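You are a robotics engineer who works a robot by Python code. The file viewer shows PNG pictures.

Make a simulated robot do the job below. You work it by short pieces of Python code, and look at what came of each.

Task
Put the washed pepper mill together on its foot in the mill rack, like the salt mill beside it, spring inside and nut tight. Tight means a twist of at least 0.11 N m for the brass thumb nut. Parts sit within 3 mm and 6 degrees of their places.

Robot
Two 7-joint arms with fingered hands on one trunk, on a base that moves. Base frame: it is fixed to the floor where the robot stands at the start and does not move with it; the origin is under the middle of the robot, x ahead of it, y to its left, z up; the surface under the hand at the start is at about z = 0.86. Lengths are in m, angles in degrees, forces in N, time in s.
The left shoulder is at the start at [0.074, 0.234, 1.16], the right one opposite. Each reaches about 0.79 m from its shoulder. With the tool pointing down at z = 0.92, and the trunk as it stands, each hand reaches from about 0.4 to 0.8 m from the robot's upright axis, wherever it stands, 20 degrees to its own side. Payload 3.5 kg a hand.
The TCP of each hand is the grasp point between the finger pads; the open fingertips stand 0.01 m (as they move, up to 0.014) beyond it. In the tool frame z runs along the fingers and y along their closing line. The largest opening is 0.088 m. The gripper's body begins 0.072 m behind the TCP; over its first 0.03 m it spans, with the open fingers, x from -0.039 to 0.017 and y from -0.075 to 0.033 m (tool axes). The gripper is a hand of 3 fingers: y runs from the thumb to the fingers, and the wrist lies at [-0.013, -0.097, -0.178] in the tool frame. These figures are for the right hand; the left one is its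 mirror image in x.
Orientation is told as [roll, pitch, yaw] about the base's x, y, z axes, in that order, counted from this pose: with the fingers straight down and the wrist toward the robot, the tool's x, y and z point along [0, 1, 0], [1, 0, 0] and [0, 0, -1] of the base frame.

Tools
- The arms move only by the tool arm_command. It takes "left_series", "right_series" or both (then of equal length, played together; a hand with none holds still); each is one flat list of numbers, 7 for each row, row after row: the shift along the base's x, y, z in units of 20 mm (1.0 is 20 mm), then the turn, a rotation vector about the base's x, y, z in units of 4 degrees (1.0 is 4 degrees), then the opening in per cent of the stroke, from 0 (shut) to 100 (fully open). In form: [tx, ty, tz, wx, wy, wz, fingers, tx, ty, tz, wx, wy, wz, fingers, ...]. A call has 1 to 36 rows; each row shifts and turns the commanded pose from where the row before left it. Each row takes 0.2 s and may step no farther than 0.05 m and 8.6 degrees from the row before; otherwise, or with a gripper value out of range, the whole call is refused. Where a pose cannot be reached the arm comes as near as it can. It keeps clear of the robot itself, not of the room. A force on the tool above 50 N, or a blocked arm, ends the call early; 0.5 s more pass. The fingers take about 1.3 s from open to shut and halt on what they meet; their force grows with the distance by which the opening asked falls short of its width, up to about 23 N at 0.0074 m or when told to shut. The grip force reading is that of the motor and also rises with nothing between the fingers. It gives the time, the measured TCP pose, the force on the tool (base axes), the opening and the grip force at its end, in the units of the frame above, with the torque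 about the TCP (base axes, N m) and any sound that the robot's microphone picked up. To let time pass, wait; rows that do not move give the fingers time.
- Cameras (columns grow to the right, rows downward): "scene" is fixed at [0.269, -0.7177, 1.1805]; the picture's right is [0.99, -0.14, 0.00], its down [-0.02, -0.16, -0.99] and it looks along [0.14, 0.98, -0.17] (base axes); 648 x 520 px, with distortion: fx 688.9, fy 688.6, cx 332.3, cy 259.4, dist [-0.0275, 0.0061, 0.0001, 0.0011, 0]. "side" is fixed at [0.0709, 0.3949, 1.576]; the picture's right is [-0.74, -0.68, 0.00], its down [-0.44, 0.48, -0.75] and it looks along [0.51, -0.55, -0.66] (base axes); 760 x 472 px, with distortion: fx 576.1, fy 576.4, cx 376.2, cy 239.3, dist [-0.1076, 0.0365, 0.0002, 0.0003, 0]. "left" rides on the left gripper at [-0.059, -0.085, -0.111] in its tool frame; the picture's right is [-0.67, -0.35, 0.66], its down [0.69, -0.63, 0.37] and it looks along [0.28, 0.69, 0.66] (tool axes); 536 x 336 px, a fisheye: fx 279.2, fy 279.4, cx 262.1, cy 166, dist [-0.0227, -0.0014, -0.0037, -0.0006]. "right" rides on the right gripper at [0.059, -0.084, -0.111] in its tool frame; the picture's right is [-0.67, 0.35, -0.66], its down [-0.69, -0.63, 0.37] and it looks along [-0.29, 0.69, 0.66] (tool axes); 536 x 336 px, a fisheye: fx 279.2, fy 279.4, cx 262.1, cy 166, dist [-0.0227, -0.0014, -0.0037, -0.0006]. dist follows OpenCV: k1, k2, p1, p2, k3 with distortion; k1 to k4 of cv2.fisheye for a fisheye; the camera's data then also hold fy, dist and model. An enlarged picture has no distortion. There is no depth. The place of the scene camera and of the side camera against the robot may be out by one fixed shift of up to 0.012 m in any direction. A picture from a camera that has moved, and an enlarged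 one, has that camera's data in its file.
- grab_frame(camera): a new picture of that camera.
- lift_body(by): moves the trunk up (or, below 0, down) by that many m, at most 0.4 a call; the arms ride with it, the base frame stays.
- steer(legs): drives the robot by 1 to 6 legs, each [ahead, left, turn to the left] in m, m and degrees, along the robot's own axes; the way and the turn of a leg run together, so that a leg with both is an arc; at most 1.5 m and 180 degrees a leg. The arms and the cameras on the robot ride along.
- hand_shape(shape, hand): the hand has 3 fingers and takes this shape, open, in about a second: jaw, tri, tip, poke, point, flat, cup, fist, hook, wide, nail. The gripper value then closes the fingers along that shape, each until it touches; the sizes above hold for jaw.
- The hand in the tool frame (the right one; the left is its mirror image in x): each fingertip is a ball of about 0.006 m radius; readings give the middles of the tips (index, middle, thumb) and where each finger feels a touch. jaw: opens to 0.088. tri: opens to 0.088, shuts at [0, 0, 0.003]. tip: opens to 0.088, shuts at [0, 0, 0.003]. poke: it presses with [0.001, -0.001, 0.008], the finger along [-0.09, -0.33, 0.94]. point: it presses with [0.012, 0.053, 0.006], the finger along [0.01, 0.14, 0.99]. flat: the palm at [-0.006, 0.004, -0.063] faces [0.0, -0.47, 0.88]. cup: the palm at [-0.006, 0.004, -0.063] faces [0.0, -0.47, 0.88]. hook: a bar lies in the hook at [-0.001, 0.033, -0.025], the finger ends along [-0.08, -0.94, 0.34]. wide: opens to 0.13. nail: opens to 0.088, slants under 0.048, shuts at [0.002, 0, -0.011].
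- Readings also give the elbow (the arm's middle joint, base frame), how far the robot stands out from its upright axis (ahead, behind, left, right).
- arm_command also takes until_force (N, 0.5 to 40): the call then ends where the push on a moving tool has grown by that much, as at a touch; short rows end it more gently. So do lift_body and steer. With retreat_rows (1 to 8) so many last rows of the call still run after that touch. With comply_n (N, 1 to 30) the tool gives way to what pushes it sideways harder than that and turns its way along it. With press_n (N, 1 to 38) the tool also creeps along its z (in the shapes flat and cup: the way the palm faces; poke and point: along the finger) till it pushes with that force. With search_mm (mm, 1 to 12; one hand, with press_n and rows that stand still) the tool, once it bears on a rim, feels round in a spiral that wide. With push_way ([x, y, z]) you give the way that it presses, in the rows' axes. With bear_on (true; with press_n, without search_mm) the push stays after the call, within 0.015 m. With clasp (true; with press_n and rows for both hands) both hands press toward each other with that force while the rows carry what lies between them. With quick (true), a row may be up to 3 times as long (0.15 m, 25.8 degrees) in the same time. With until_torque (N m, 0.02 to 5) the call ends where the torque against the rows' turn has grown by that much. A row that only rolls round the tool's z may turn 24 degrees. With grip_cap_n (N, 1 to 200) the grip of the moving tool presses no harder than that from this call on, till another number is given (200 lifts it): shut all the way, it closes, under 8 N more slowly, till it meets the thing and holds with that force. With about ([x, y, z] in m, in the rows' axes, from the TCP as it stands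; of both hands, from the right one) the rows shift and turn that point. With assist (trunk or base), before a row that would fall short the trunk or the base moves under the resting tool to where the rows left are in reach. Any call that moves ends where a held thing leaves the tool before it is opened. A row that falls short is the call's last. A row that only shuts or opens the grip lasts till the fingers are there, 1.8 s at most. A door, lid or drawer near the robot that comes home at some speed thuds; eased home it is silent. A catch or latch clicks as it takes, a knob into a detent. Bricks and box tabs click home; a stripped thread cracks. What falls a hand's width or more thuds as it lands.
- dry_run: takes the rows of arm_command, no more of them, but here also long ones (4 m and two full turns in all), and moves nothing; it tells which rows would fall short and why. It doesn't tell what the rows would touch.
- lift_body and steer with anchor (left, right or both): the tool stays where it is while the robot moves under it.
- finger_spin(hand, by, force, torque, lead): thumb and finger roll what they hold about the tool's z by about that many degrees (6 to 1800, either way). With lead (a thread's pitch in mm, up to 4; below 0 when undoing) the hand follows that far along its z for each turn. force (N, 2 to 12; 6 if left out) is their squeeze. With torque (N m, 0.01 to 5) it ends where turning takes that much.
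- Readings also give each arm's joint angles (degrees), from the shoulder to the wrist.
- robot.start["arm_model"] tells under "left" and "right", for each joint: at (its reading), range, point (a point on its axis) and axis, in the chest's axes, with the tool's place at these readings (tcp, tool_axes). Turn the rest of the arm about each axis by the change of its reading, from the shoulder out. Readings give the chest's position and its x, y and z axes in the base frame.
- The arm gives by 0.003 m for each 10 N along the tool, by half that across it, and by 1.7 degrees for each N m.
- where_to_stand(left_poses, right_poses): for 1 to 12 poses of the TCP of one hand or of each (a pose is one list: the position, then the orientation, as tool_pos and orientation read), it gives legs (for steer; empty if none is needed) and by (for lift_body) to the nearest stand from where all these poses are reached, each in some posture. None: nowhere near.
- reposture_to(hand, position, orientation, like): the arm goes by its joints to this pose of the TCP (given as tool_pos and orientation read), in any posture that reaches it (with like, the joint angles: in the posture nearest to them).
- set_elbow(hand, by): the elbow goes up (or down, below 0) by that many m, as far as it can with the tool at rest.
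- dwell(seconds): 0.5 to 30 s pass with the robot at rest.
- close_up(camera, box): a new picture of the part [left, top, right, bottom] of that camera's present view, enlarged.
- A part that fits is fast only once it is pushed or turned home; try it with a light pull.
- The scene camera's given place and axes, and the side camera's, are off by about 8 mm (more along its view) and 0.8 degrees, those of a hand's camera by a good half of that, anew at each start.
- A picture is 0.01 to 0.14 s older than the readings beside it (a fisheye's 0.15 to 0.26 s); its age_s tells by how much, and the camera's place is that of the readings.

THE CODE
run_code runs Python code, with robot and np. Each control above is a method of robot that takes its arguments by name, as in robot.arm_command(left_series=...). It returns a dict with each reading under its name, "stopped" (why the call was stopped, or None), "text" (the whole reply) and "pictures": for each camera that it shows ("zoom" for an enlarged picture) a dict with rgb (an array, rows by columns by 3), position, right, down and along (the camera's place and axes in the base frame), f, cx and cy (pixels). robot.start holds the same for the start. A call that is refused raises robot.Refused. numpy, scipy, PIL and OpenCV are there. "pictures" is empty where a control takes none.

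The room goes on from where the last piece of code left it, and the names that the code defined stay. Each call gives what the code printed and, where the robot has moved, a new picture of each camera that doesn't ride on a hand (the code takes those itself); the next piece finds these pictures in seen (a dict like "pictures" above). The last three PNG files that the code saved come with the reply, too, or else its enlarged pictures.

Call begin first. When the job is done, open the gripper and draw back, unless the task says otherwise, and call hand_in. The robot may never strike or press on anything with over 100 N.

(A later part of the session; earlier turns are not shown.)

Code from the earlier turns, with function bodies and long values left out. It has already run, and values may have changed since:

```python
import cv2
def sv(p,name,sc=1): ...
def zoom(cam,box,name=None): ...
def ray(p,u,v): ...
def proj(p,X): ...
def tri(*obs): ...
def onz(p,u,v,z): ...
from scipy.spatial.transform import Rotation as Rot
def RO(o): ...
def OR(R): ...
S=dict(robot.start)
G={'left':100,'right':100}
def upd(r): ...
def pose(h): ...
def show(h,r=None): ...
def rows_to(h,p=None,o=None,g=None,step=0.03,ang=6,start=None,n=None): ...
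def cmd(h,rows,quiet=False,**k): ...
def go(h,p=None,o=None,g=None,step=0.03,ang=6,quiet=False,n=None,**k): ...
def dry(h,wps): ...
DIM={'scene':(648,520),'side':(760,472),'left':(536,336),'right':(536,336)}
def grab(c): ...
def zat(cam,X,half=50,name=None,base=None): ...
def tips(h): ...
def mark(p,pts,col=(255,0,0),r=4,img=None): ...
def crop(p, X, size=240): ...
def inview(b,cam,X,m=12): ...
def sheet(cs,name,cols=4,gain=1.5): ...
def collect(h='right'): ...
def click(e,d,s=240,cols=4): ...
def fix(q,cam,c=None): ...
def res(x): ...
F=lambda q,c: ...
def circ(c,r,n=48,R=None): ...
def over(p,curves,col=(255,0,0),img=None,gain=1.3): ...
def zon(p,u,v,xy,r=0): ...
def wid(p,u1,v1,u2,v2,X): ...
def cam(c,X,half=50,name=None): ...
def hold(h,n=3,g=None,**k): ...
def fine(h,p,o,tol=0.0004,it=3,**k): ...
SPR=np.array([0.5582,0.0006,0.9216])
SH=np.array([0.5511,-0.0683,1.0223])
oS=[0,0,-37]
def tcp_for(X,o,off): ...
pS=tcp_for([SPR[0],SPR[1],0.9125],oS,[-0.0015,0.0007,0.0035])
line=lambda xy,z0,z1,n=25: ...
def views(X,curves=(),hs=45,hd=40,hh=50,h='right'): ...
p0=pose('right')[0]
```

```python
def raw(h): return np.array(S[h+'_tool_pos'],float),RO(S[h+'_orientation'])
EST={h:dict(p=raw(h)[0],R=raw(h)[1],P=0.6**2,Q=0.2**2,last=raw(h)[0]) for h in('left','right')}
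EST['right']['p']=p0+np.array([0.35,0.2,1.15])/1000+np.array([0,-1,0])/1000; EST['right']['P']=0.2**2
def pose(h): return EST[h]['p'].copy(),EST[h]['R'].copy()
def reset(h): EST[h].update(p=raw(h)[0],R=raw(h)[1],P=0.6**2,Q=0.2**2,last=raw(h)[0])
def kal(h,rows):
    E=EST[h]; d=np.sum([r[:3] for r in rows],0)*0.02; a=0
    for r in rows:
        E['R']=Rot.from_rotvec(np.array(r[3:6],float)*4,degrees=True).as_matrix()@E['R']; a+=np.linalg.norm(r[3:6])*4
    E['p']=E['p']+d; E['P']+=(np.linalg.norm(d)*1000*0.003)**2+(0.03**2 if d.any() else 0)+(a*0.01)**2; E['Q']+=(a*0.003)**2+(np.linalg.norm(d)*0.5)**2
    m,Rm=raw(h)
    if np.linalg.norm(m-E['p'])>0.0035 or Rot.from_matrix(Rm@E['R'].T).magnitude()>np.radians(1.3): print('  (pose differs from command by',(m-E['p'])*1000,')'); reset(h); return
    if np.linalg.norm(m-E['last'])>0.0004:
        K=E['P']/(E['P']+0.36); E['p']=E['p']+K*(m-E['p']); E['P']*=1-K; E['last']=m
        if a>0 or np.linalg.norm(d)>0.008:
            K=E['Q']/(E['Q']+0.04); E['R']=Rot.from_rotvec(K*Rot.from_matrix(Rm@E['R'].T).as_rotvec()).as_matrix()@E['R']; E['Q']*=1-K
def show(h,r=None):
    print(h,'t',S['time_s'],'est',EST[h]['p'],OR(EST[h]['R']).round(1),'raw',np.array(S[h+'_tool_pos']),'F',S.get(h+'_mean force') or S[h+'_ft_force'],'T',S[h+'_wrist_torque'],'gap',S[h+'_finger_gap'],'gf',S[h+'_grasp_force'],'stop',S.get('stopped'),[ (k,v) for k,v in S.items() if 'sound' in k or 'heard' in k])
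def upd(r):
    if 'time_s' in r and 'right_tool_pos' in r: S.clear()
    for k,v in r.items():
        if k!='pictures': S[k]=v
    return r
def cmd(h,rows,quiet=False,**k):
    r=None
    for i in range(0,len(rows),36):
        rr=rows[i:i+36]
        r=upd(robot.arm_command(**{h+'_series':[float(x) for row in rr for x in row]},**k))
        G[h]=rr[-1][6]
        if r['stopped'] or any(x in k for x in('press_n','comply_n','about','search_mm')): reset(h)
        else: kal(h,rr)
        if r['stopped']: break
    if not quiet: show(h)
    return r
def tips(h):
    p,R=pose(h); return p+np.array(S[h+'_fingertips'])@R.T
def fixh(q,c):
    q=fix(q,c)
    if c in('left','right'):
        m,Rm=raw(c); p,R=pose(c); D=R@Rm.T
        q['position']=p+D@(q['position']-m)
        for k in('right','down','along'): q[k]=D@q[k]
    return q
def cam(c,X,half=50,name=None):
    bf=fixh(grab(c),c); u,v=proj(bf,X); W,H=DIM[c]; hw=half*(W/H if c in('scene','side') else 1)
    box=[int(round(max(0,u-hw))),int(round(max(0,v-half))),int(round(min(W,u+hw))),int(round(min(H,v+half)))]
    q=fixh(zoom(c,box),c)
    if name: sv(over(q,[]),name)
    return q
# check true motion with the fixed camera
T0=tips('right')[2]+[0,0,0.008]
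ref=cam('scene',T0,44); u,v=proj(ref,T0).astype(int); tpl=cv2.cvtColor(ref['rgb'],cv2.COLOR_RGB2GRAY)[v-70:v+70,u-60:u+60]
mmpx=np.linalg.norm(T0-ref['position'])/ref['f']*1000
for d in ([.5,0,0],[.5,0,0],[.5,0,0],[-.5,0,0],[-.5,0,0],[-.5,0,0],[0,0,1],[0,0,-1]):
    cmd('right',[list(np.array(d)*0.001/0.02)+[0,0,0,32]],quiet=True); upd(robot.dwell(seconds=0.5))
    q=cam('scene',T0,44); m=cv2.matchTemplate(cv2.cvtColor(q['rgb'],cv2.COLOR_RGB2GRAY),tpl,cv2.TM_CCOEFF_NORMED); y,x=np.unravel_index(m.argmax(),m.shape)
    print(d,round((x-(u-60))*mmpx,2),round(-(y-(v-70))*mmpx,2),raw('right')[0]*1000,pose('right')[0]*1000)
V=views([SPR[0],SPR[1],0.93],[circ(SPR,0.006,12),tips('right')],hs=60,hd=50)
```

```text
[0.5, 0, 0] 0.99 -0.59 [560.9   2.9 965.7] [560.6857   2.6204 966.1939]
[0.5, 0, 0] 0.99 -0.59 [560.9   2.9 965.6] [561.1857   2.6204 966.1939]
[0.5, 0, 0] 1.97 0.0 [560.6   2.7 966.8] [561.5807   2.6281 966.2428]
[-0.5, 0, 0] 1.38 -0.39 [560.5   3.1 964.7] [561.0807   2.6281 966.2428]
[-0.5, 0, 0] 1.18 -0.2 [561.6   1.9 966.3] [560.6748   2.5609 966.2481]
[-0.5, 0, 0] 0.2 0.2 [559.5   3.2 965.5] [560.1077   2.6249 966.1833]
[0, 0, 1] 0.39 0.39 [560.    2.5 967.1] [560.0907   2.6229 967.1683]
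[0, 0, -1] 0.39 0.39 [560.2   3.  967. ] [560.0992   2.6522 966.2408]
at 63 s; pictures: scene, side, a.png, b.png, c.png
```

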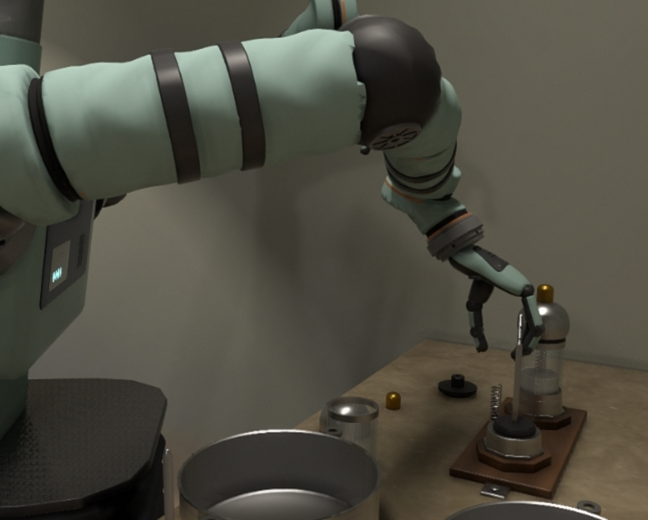

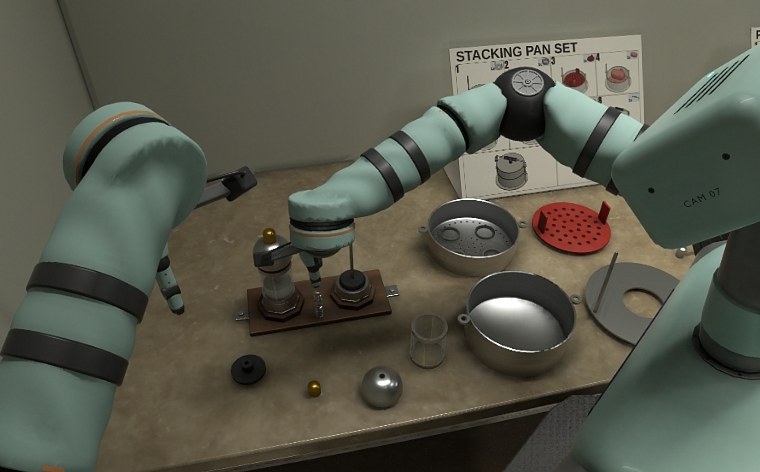

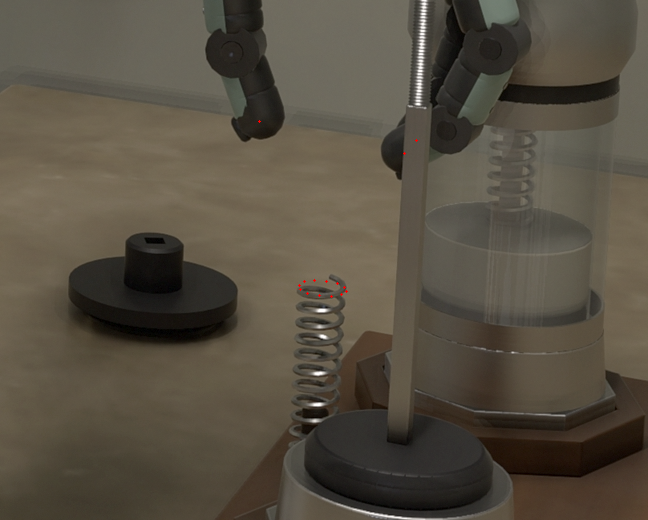

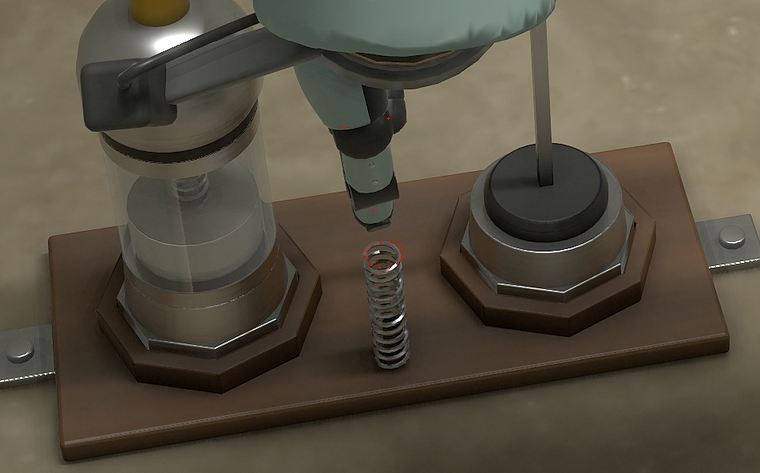

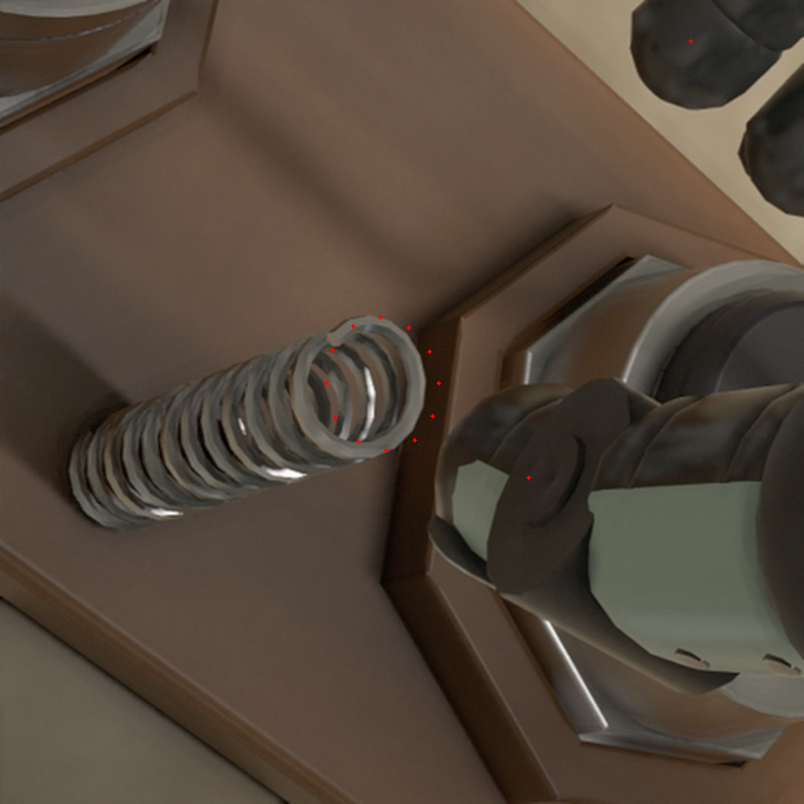

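```python
def kal(h,rows):
    E=EST[h]; d=np.sum([r[:3] for r in rows],0)*0.02; a=0
    for r in rows:
        E['R']=Rot.from_rotvec(np.array(r[3:6],float)*4,degrees=True).as_matrix()@E['R']; a+=np.linalg.norm(r[3:6])*4
    E['p']=E['p']+d; E['P']+=(np.linalg.norm(d)*1000*0.004)**2+(0.12**2 if d.any() else 0)+(a*0.015)**2; E['Q']+=(a*0.004)**2+(np.linalg.norm(d)*0.8)**2
    m,Rm=raw(h)
    if np.linalg.norm(m-E['p'])>0.004 or Rot.from_matrix(Rm@E['R'].T).magnitude()>np.radians(1.3): print('  (pose differs from command by',(m-E['p'])*1000,')'); reset(h); return
    if np.linalg.norm(m-E['last'])>0.0004:
        K=E['P']/(E['P']+0.5); E['p']=E['p']+K*(m-E['p']); E['P']*=1-K; E['last']=m
        if a>0 or np.linalg.norm(d)>0.008:
            K=E['Q']/(E['Q']+0.05); E['R']=Rot.from_rotvec(K*Rot.from_matrix(Rm@E['R'].T).as_rotvec()).as_matrix()@E['R']; E['Q']*=1-K
def shape(h,s):
    upd(robot.hand_shape(shape=s,hand=h)); G[h]=100
def fingers(h='right'): print('gap',S[h+'_finger_gap'],'gf',S[h+'_grasp_force'],'tips',S[h+'_fingertips'],'touch',S.get(h+'_touch'))
go('right',pose('right')[0]+[-0.016,0.012,0.03],None)
shape('right','tri'); fingers()
for g in (60,30,20,14,8,0):
    hold('right',1,g=g,quiet=True); hold('right',2,quiet=True); print(g,end=' '); fingers()
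    if g==14: q=cam('right',pose('right')[0],70,'a.png'); cam('scene',pose('right')[0]+[0,0,.03],70,'b.png')
shape('right','jaw')
for g in (60,30,20,14,8,0):
    hold('right',1,g=g,quiet=True); hold('right',2,quiet=True); print(g,end=' '); fingers()
    if g==14: q=cam('right',pose('right')[0],70,'c.png')
hold('right',1,g=30)
```

```text
right t 64.3 est [0.5441 0.0147 0.9963] [ -0.1   0.1 -36.9] raw [0.5441 0.015  0.9966] F [-0.1, -0.6, -0.4] T [0.01, -0.02, 0.02] gap 0.0274 gf 0.0 stop None []
gap 0.0797 gf 0.1 tips [[0.0071, 0.046, 0.0038], [-0.0092, 0.0492, 0.0026], [-0.0007, -0.0496, 0.0014]] touch None
60 gap 0.0537 gf 0.1 tips [[0.0063, 0.0324, 0.0022], [-0.0084, 0.0329, 0.0048], [0.0007, -0.033, 0.003]] touch None
30 gap 0.0252 gf 0.1 tips [[0.0075, 0.0191, 0.003], [-0.0064, 0.0197, 0.0022], [0.0005, -0.0197, 0.0029]] touch None
20 gap 0.0195 gf 0.1 tips [[0.0073, 0.0146, 0.0029], [-0.0062, 0.0152, 0.0032], [-0.0003, -0.0159, 0.002]] touch None
14 gap 0.0108 gf 0.1 tips [[0.0078, 0.012, 0.003], [-0.0063, 0.0126, 0.004], [0.0, -0.0132, 0.0031]] touch None
8 gap 0.0077 gf 0.1 tips [[0.0072, 0.0081, 0.0029], [-0.0072, 0.0091, 0.003], [-0.0002, -0.0098, 0.002]] touch None
0 gap 0.0003 gf 6.1 tips [[0.0081, 0.0018, 0.0025], [-0.0081, 0.001, 0.0029], [0.0, -0.0028, 0.0018]] touch None
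60 gap 0.0536 gf 0.0 tips [[0.0051, 0.032, 0.0029], [-0.0093, 0.0335, 0.0028], [-0.0003, -0.0335, 0.0032]] touch None
30 gap 0.0255 gf 0.0 tips [[0.005, 0.0187, 0.0044], [-0.0093, 0.0192, 0.0031], [-0.0008, -0.0198, 0.0021]] touch None
20 gap 0.0173 gf 0.0 tips [[0.0047, 0.015, 0.0021], [-0.0084, 0.015, 0.0026], [0.0001, -0.0161, 0.0032]] touch None
14 gap 0.0143 gf 0.1 tips [[0.0053, 0.0125, 0.0033], [-0.0097, 0.0134, 0.0031], [-0.0002, -0.0116, 0.0025]] touch None
8 gap 0.0049 gf 0.1 tips [[0.0054, 0.0099, 0.0043], [-0.0087, 0.0093, 0.0044], [-0.0004, -0.0105, 0.0035]] touch None
0 gap 0.0 gf 6.0 tips [[0.0043, 0.0007, 0.004], [-0.0091, 0.0017, 0.0034], [-0.0017, -0.0044, 0.0028]] touch None
right t 88.6 est [0.5441 0.0147 0.9963] [ -0.1   0.1 -36.9] raw [0.5441 0.0149 0.9964] F [-0.04, 0.18, 0.08] T [0.02, -0.01, -0.02] gap 0.0255 gf 0.1 stop None []
at 89 s; pictures: scene, side, a.png, b.png, c.png
```

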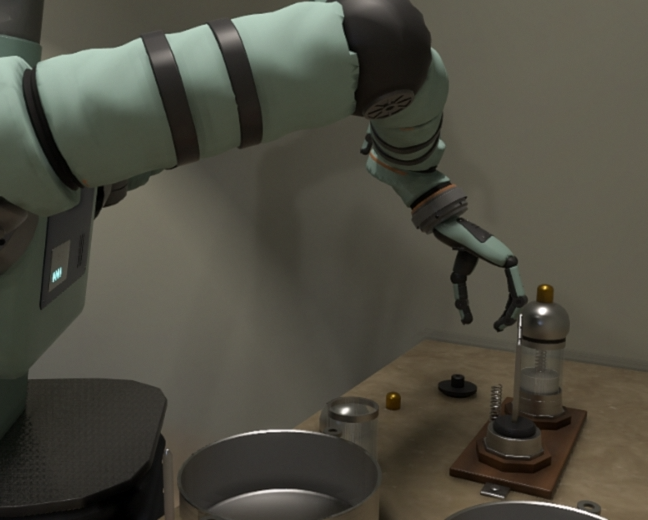

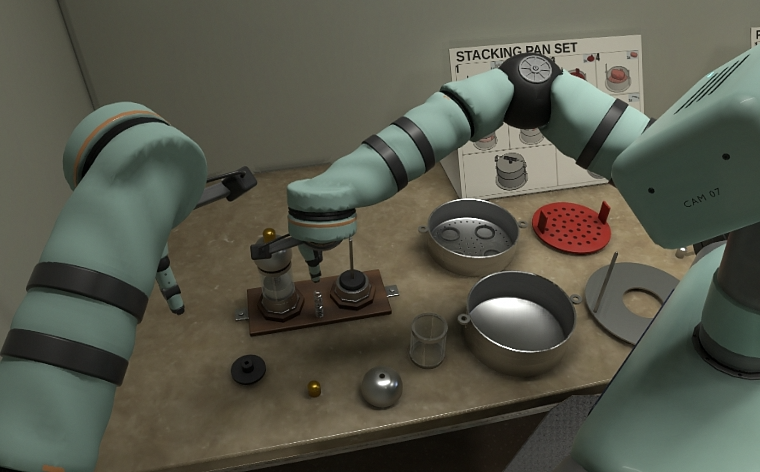

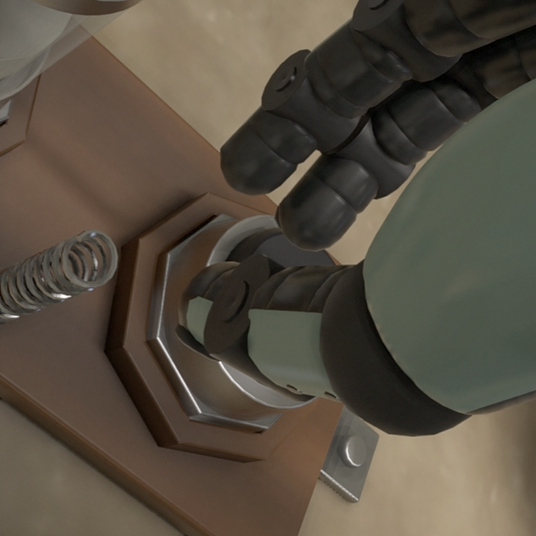

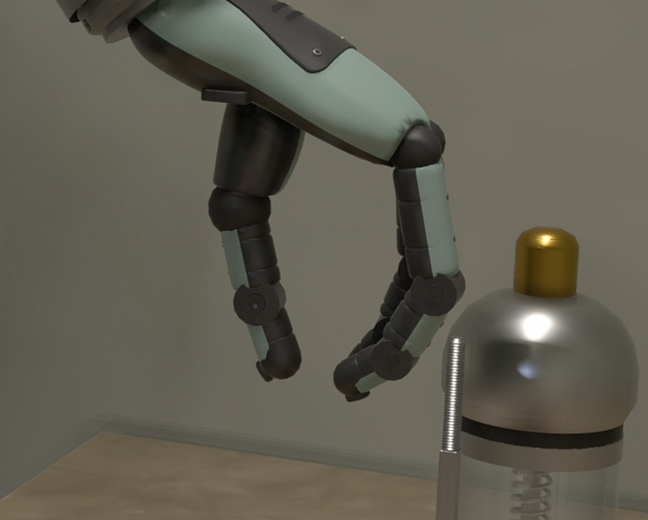

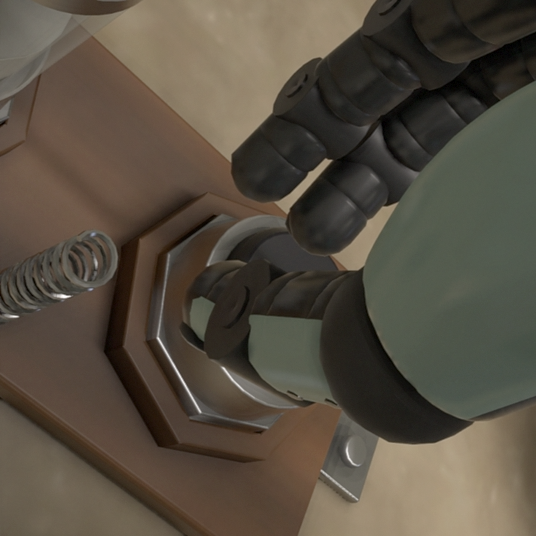

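```python
SPR=np.array([0.5579,0.0017,0.9216])
shape('right','tri'); hold('right',1,g=28,quiet=True); hold('right',2,quiet=True)
pS=tcp_for([SPR[0],SPR[1],0.9125],oS,[0.0002,0.0008,0.003]); print(pS)
go('right',[pS[0],pS[1],0.96],oS,step=0.015)
go('right',[pS[0],pS[1],0.935],oS,step=0.01)
go('right',pS,oS,step=0.006); hold('right',2)
V=views([SPR[0],SPR[1],0.912],[circ(SPR,0.006,12),circ(SPR-[0,0,0.051],0.006,12),tips('right')],hs=45,hd=40,hh=45)
```

```text
[0.5571 0.002  0.9155]
right t 92.8 est [0.5573 0.0021 0.9599] [ -0.   0. -37.] raw [0.5579 0.0027 0.9595] F [-0.1, -0.1, -0.4] T [-0.02, 0.04, 0.02] gap 0.0244 gf 0.0 stop None []
right t 93.9 est [0.5573 0.0021 0.9351] [ -0.   0. -37.] raw [0.558  0.0022 0.9353] F [0.4, -0.2, -0.4] T [0.04, 0.02, 0.01] gap 0.0244 gf 0.0 stop None []
right t 95.1 est [0.5573 0.0021 0.9157] [ -0.   0. -37.] raw [0.5579 0.0022 0.9169] F [0.2, 0.6, 0.0] T [0.01, 0.03, -0.03] gap 0.0244 gf 0.1 stop None []
right t 95.6 est [0.5573 0.0021 0.9157] [ -0.   0. -37.] raw [0.5578 0.0023 0.917 ] F [0.23, -0.25, 0.1] T [0.03, 0.02, 0.0] gap 0.0244 gf 0.1 stop None []
at 96 s; pictures: scene, side, a.png, b.png, c.png
```

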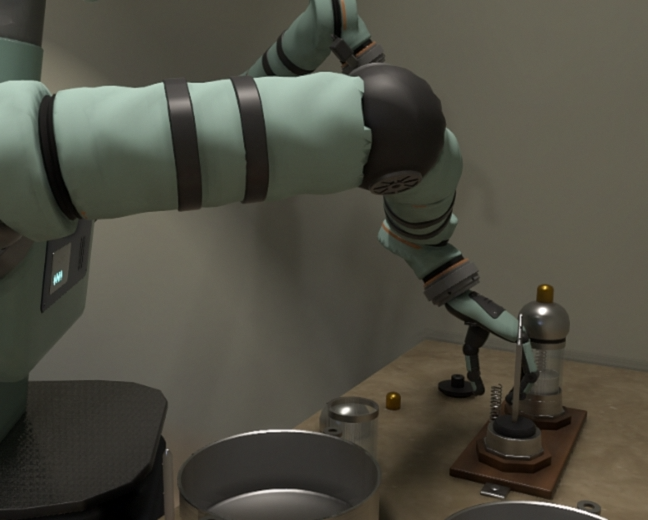

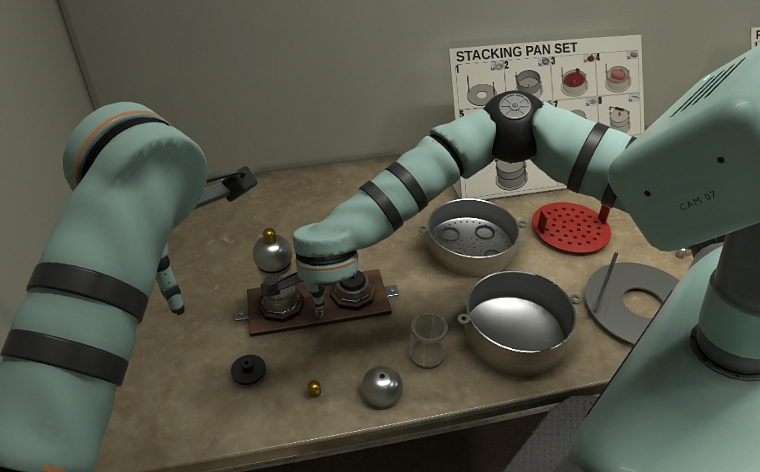

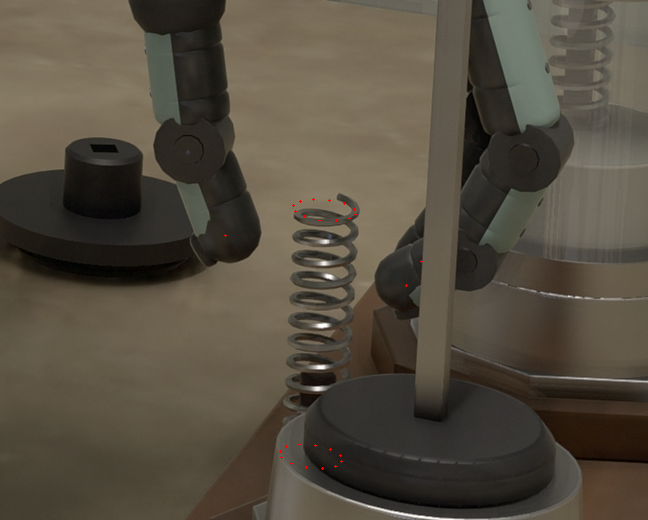

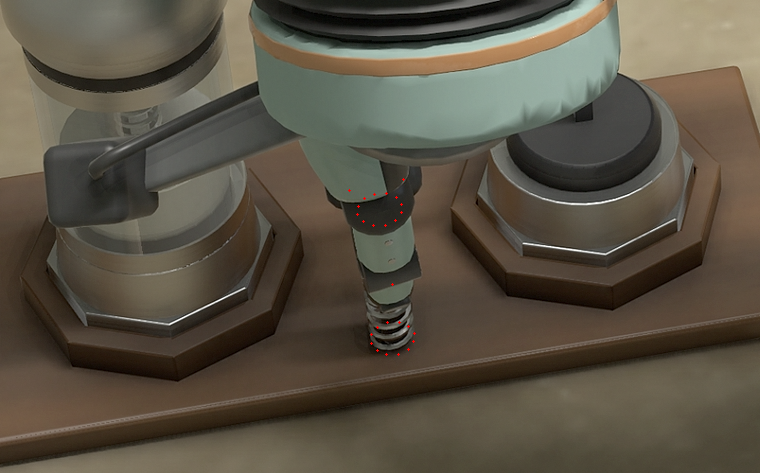

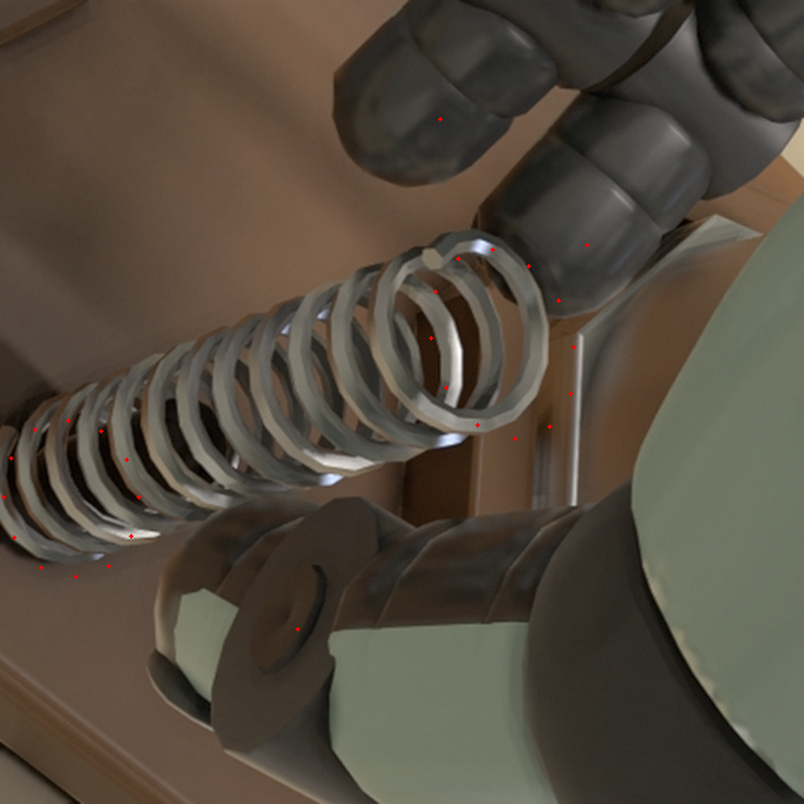

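```python
hold('right',1,g=16,quiet=True); hold('right',1,g=6.5,grip_cap_n=7,quiet=True); hold('right',3); fingers()
V=views([SPR[0],SPR[1],0.905],[circ(SPR,0.006,12),circ(SPR-[0,0,0.051],0.006,12),tips('right')],hs=45,hd=40,hh=55)
```

```text
right t 98.2 est [0.5573 0.0021 0.9157] [ -0.   0. -37.] raw [0.5579 0.0023 0.917 ] F [0.03, 0.18, -0.1] T [0.06, 0.01, -0.03] gap 0.0078 gf 5.1 stop None []
gap 0.0078 gf 5.1 tips [[0.0073, 0.0085, 0.0027], [-0.0078, 0.0095, 0.0027], [0.0003, -0.0087, 0.0015]] touch [[0.0038, 0.0055, 0.0024], [-0.0051, 0.0062, 0.0033], [0.0013, -0.0048, 0.0016]]
at 98 s; pictures: scene, side, a.png, b.png, c.png
```

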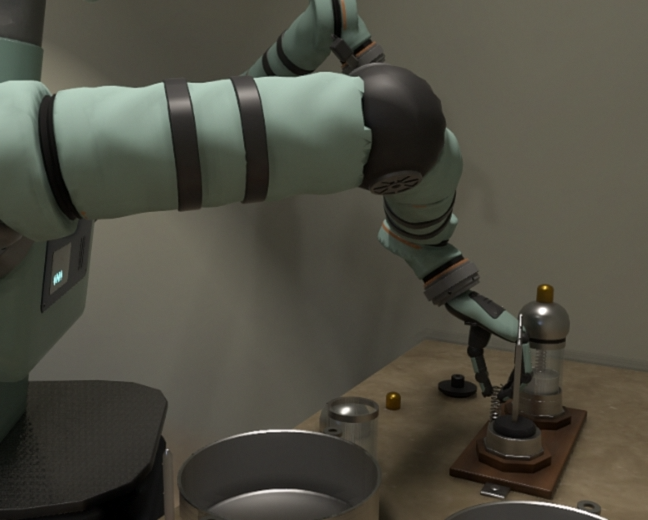

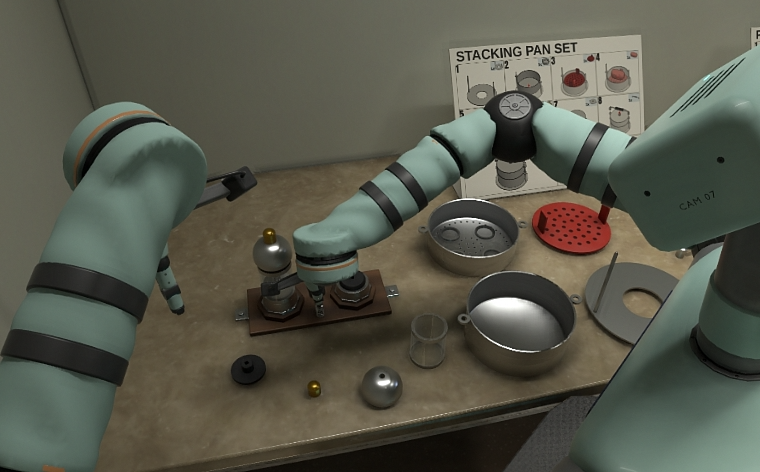

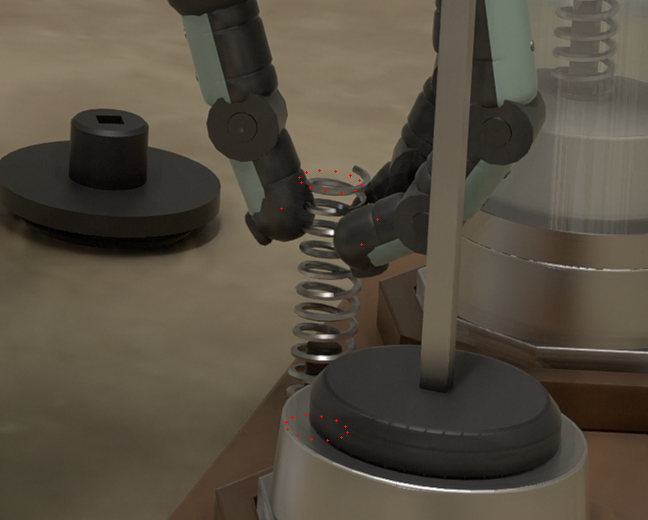

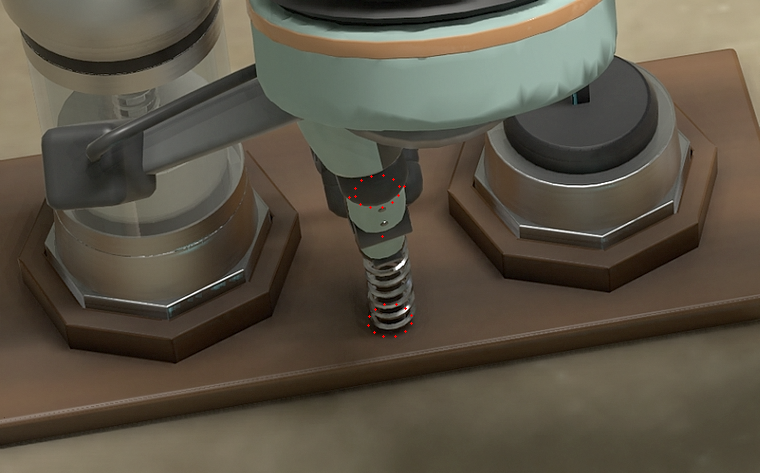

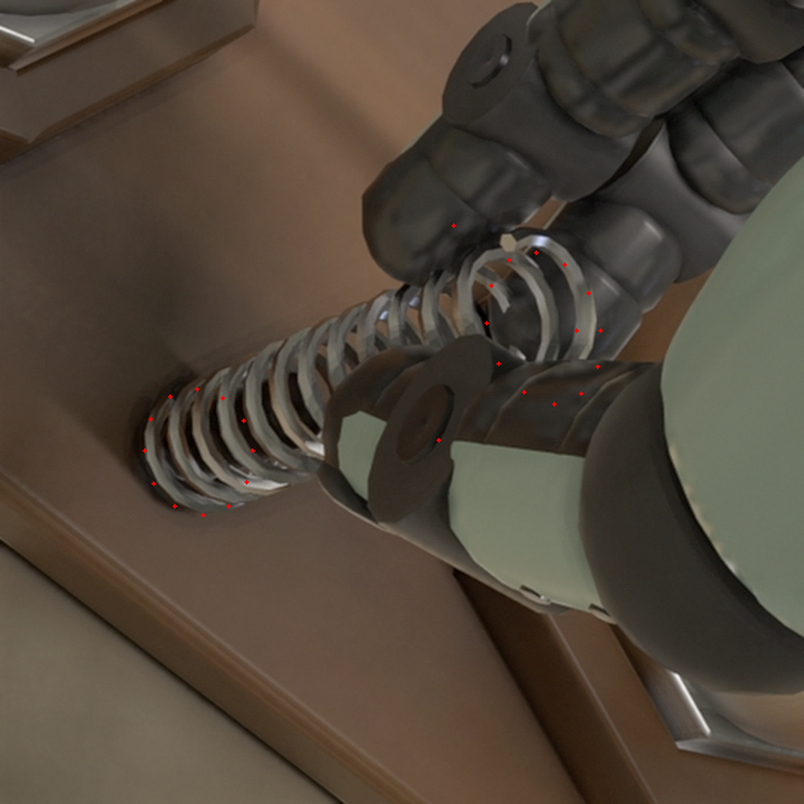

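```python
p=pose('right')[0]
go('right',p+[0,0,0.03],None,step=0.005); fingers()
go('right',[p[0],p[1],1.085],None,step=0.02); fingers()
off=np.array([SPR[0],SPR[1],0])-np.array([p[0],p[1],0])
go('right',[SH[0]-off[0],SH[1]-off[1],1.085],None,step=0.015)
go('right',[SH[0]-off[0],SH[1]-off[1],1.074],None,step=0.005); hold('right',2); fingers()
V=views([SH[0],SH[1],1.04],[circ(SH,0.0022,8)],hs=50,hd=40,hh=55)
```

```text
right t 100.1 est [0.5572 0.0019 0.9458] [ -0.   0. -37.] raw [0.5571 0.0013 0.9459] F [-0.2, -0.5, 0.3] T [-0.01, -0.03, 0.04] gap 0.0063 gf 4.0 stop None []
gap 0.0063 gf 4.0 tips [[0.0073, 0.0085, 0.0027], [-0.0079, 0.0092, 0.0027], [0.0003, -0.0087, 0.0015]] touch [[0.004, 0.0038, 0.0033], [-0.0052, 0.0065, 0.0022], [-0.0001, -0.0051, 0.0013]]
right t 102.1 est [0.5578 0.0023 1.0846] [ -0.1   0.1 -36.9] raw [0.5584 0.0025 1.0841] F [0.8, -0.7, 0.0] T [0.0, -0.01, 0.0] gap 0.0076 gf 5.2 stop None []
gap 0.0076 gf 5.2 tips [[0.0073, 0.0085, 0.0027], [-0.0079, 0.0092, 0.0027], [-0.0004, -0.0107, 0.0018]] touch [[0.004, 0.0045, 0.0028], [-0.0052, 0.0067, 0.0025], [-0.0004, -0.005, 0.002]]
right t 103.6 est [ 0.5501 -0.0677  1.0852] [ -0.    0.1 -36.9] raw [ 0.5495 -0.0672  1.0855] F [-0.5, -1.4, 0.6] T [-0.03, 0.04, 0.03] gap 0.0085 gf 6.4 stop None []
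right t 104.7 est [ 0.55   -0.0677  1.0739] [ -0.1   0.1 -36.9] raw [ 0.5489 -0.0672  1.0735] F [-0.2, 0.0, 0.3] T [0.0, -0.02, -0.02] gap 0.0061 gf 2.4 stop None []
right t 105.5 est [ 0.55   -0.0677  1.0739] [ -0.1   0.1 -36.9] raw [ 0.5489 -0.0673  1.0737] F [-0.1, 0.0, 0.13] T [0.0, -0.01, -0.01] gap 0.0061 gf 2.4 stop None []
gap 0.0061 gf 2.4 tips [[0.0076, 0.0087, 0.0047], [-0.0083, 0.0089, 0.0034], [-0.0004, -0.0107, 0.0018]] touch [[0.0041, 0.0047, 0.0028], [-0.0042, 0.0063, 0.0025], [0.0002, -0.0047, 0.0029]]
at 106 s; pictures: scene, side, a.png, b.png, c.png
```

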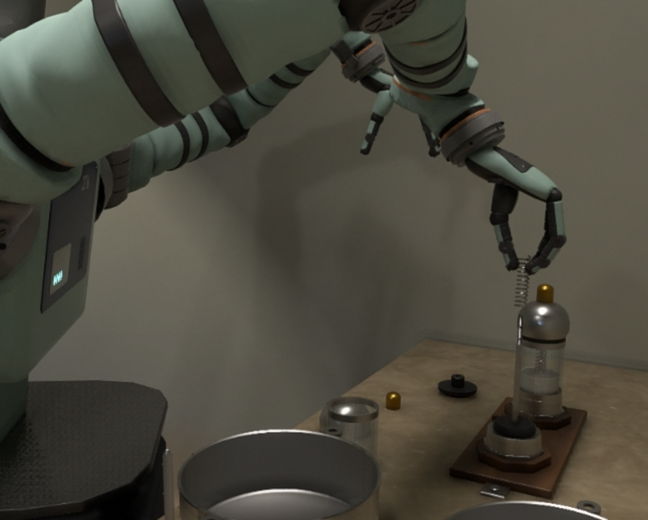

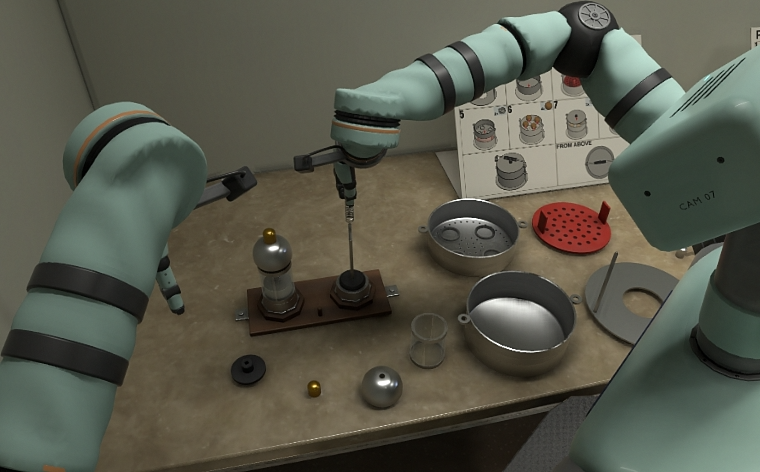

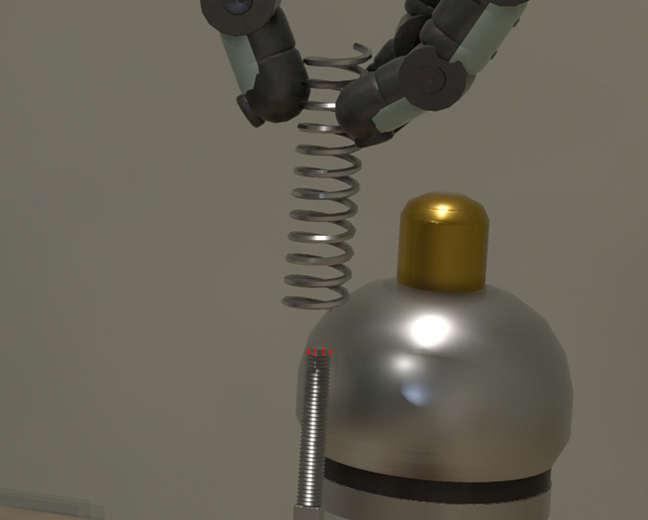

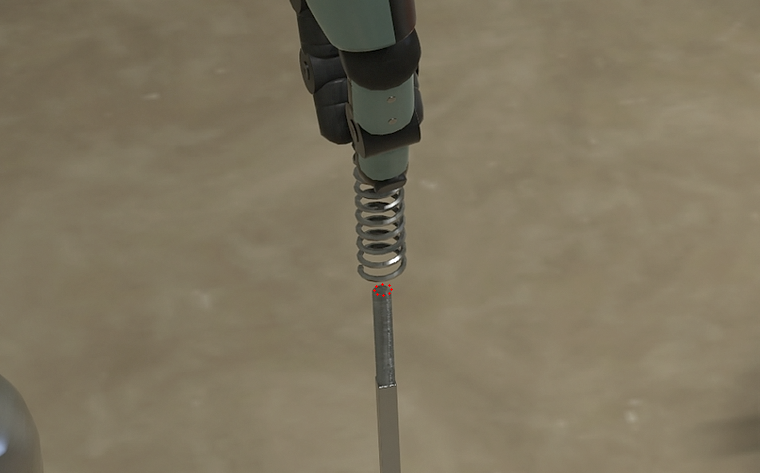

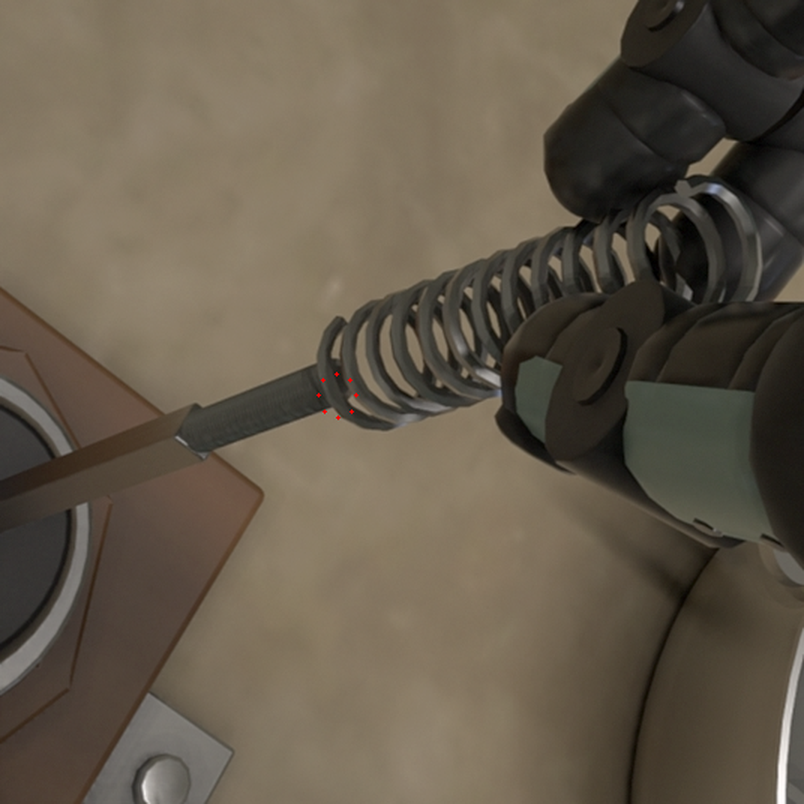

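```python
bot=tri((V[0],316,300),(V[1],382,264)); print(bot, tri((V[0],319,351),(V[1],382,291)))
p=pose('right')[0]+[0.0006,-0.0005,0]
go('right',p,None)
go('right',p-[0,0,0.018],None,step=0.003,until_force=2.5)
q=cam('scene',[SH[0],SH[1],1.02],50,'a.png')
if not S['stopped']:
    go('right',p-[0,0,0.05],None,step=0.004,until_force=2.5); fingers()
    q=cam('scene',[SH[0],SH[1],1.01],50,'b.png'); cam('right',[SH[0],SH[1],1.01],55,'c.png')
```

```text
(array([ 0.5501, -0.0674,  1.0321]), [0.0003, 0.0003]) (array([ 0.5511, -0.068 ,  1.0222]), [0.0002, 0.0002])
right t 106.2 est [ 0.5508 -0.0683  1.0744] [ -0.1   0.1 -36.9] raw [ 0.5515 -0.0684  1.0762] F [-0.5, 0.6, -0.3] T [-0.01, 0.02, -0.01] gap 0.0079 gf 6.9 stop None []
right t 108.1 est [ 0.5508 -0.0682  1.0556] [ -0.1   0.1 -36.9] raw [ 0.5516 -0.0682  1.0546] F [0.6, 0.5, 0.0] T [0.0, 0.01, 0.0] gap 0.0061 gf 3.8 stop None []
right t 110.2 est [ 0.5505 -0.0686  1.0236] [ -0.1   0.1 -36.9] raw [ 0.5503 -0.0701  1.0228] F [0.5, 0.4, 0.1] T [0.0, -0.02, -0.03] gap 0.0061 gf 2.0 stop None []
gap 0.0061 gf 2.0 tips [[0.0069, 0.0085, 0.0031], [-0.007, 0.0086, 0.0033], [-0.0004, -0.0107, 0.0018]] touch [[0.004, 0.0048, 0.0031], [-0.0039, 0.0057, 0.0035], [0.0, -0.0051, 0.0023]]
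at 110 s; pictures: scene, side, a.png, b.png, c.png
```

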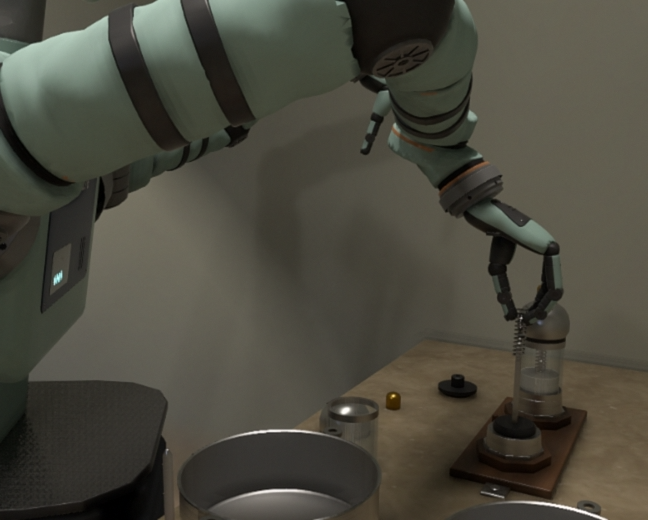

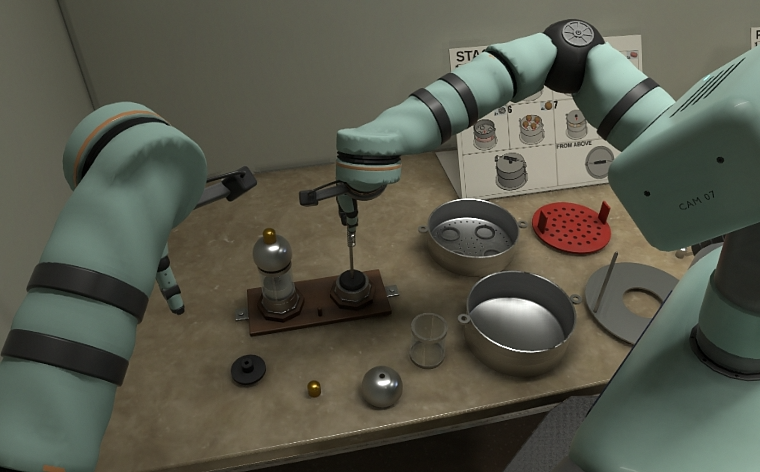

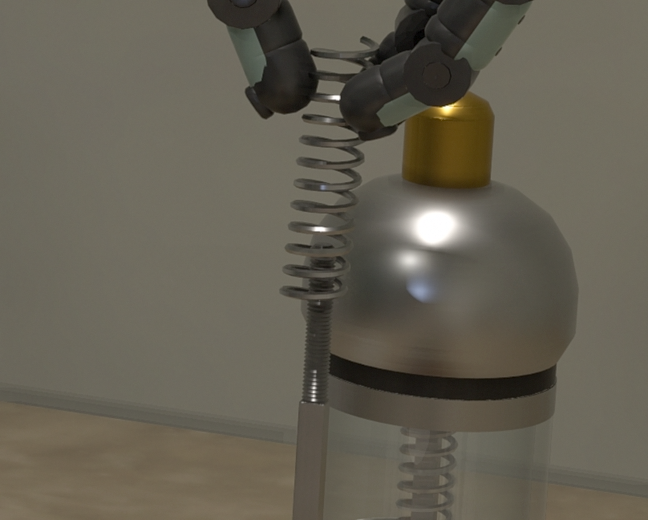

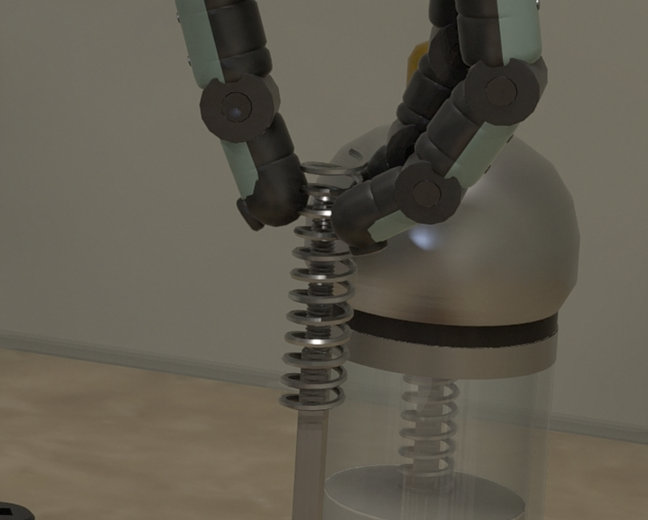

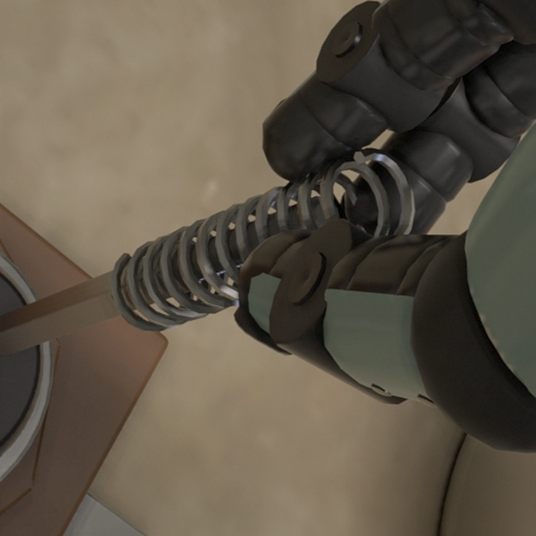

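```python
p=pose('right')[0]
go('right',[p[0],p[1],0.966],None,step=0.004,until_force=2.5); fingers()
cam('scene',[SH[0],SH[1],0.98],90,'a.png')
```

```text
right t 113.8 est [ 0.5503 -0.0685  0.9661] [ -0.1   0.1 -36.9] raw [ 0.5496 -0.068   0.9663] F [-1.0, 0.9, 0.3] T [0.02, -0.01, -0.02] gap 0.0064 gf 4.6 stop None []
gap 0.0064 gf 4.6 tips [[0.0068, 0.0079, 0.0037], [-0.0086, 0.009, 0.0032], [0.0, -0.0082, 0.0027]] touch [[0.0042, 0.0053, 0.0031], [-0.0051, 0.0061, 0.0026], [0.0001, -0.0051, 0.0022]]
at 114 s; pictures: scene, side, a.png
```

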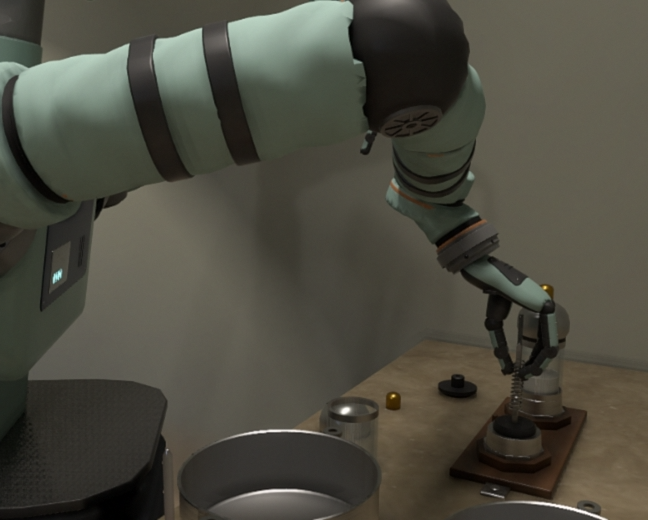

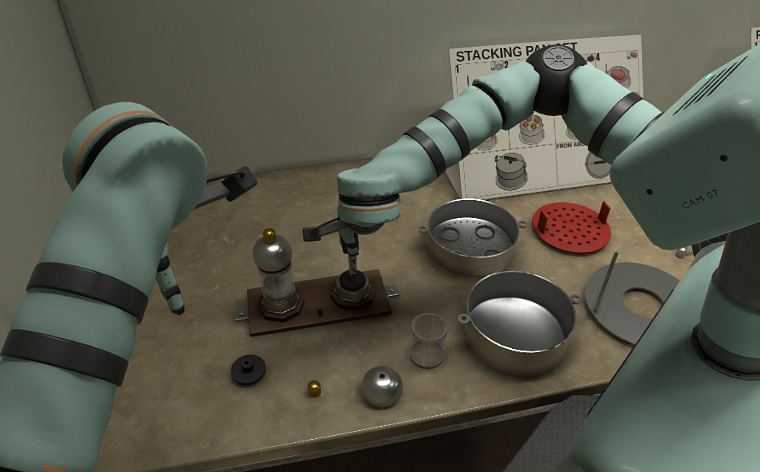

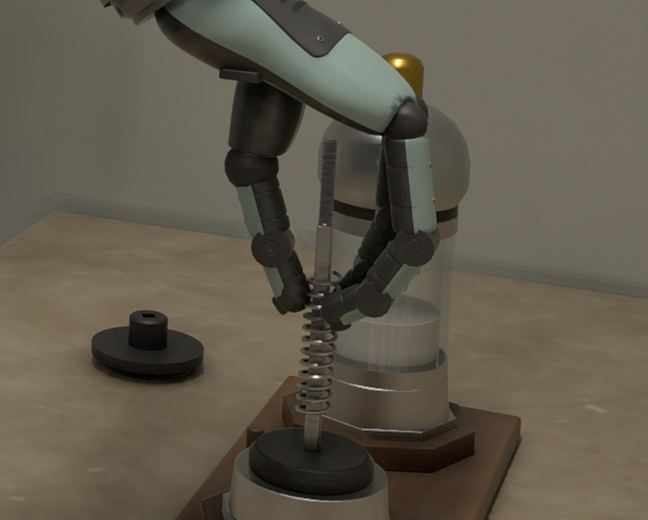

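```python
p=pose('right')[0]
go('right',[p[0],p[1],0.958],None,step=0.002,until_force=2.5)
hold('right',1,g=16,quiet=True);hold('right',1,g=35); hold('right',2); fingers()
p=pose('right')[0]
go('right',[p[0],p[1],1.07],None,step=0.02)
cam('scene',[SH[0],SH[1],0.96],80,'a.png')
GL=np.array([0.3843,-0.0569,0.9287])
q=cam('side',GL-[0,0,.03],45); sv(over(q,[circ(GL,0.026),circ(GL-[0,0,.0687],0.026)]),'b.png')
for o in ([0,0,0],[0,0,20],[0,0,40],[0,0,-20]):
    print(o); dry('right',[([GL[0],GL[1],1.05],o),([GL[0],GL[1],0.92],o),([GL[0],GL[1],1.11],o),([SH[0],SH[1],1.11],o),([SH[0],SH[1],0.96],o)])
```

```text
right t 115.3 est [ 0.5502 -0.0686  0.958 ] [ -0.1   0.1 -36.9] raw [ 0.5498 -0.0692  0.9581] F [0.1, 0.3, 0.0] T [0.01, 0.02, 0.02] gap 0.0082 gf 6.6 stop None []
right t 117.3 est [ 0.5502 -0.0686  0.958 ] [ -0.1   0.1 -36.9] raw [ 0.5497 -0.0692  0.9583] F [0.19, -0.09, -0.08] T [0.0, 0.0, -0.01] gap 0.0306 gf 0.0 stop None []
right t 117.7 est [ 0.5502 -0.0686  0.958 ] [ -0.1   0.1 -36.9] raw [ 0.5497 -0.0692  0.9583] F [-0.1, -0.14, -0.17] T [0.0, -0.02, -0.01] gap 0.031 gf 0.1 stop None []
gap 0.031 gf 0.1 tips [[0.0076, 0.0215, 0.0037], [-0.0077, 0.0208, 0.003], [-0.0013, -0.022, 0.0016]] touch None
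right t 119.5 est [ 0.5515 -0.0687  1.0699] [ -0.1   0.1 -36.9] raw [ 0.5534 -0.0687  1.0697] F [0.2, -0.7, -0.4] T [0.02, 0.01, 0.01] gap 0.031 gf 0.0 stop None []
[0, 0, 0]
every row is in reach
right fingertips at the last pose, as now bent (base frame): [[0.571, -0.061, 0.958], [0.571, -0.077, 0.958], [0.528, -0.07, 0.959]]
[0, 0, 20]
every row is in reach
right fingertips at the last pose, as now bent (base frame): [[0.567, -0.054, 0.958], [0.572, -0.069, 0.958], [0.53, -0.077, 0.959]]
[0, 0, 40]
every row is in reach
right fingertips at the last pose, as now bent (base frame): [[0.561, -0.049, 0.958], [0.571, -0.062, 0.958], [0.534, -0.084, 0.959]]
[0, 0, -20]
every row is in reach
right fingertips at the last pose, as now bent (base frame): [[0.572, -0.069, 0.958], [0.567, -0.084, 0.958], [0.529, -0.062, 0.959]]
at 119 s; pictures: scene, side, a.png, b.png
```

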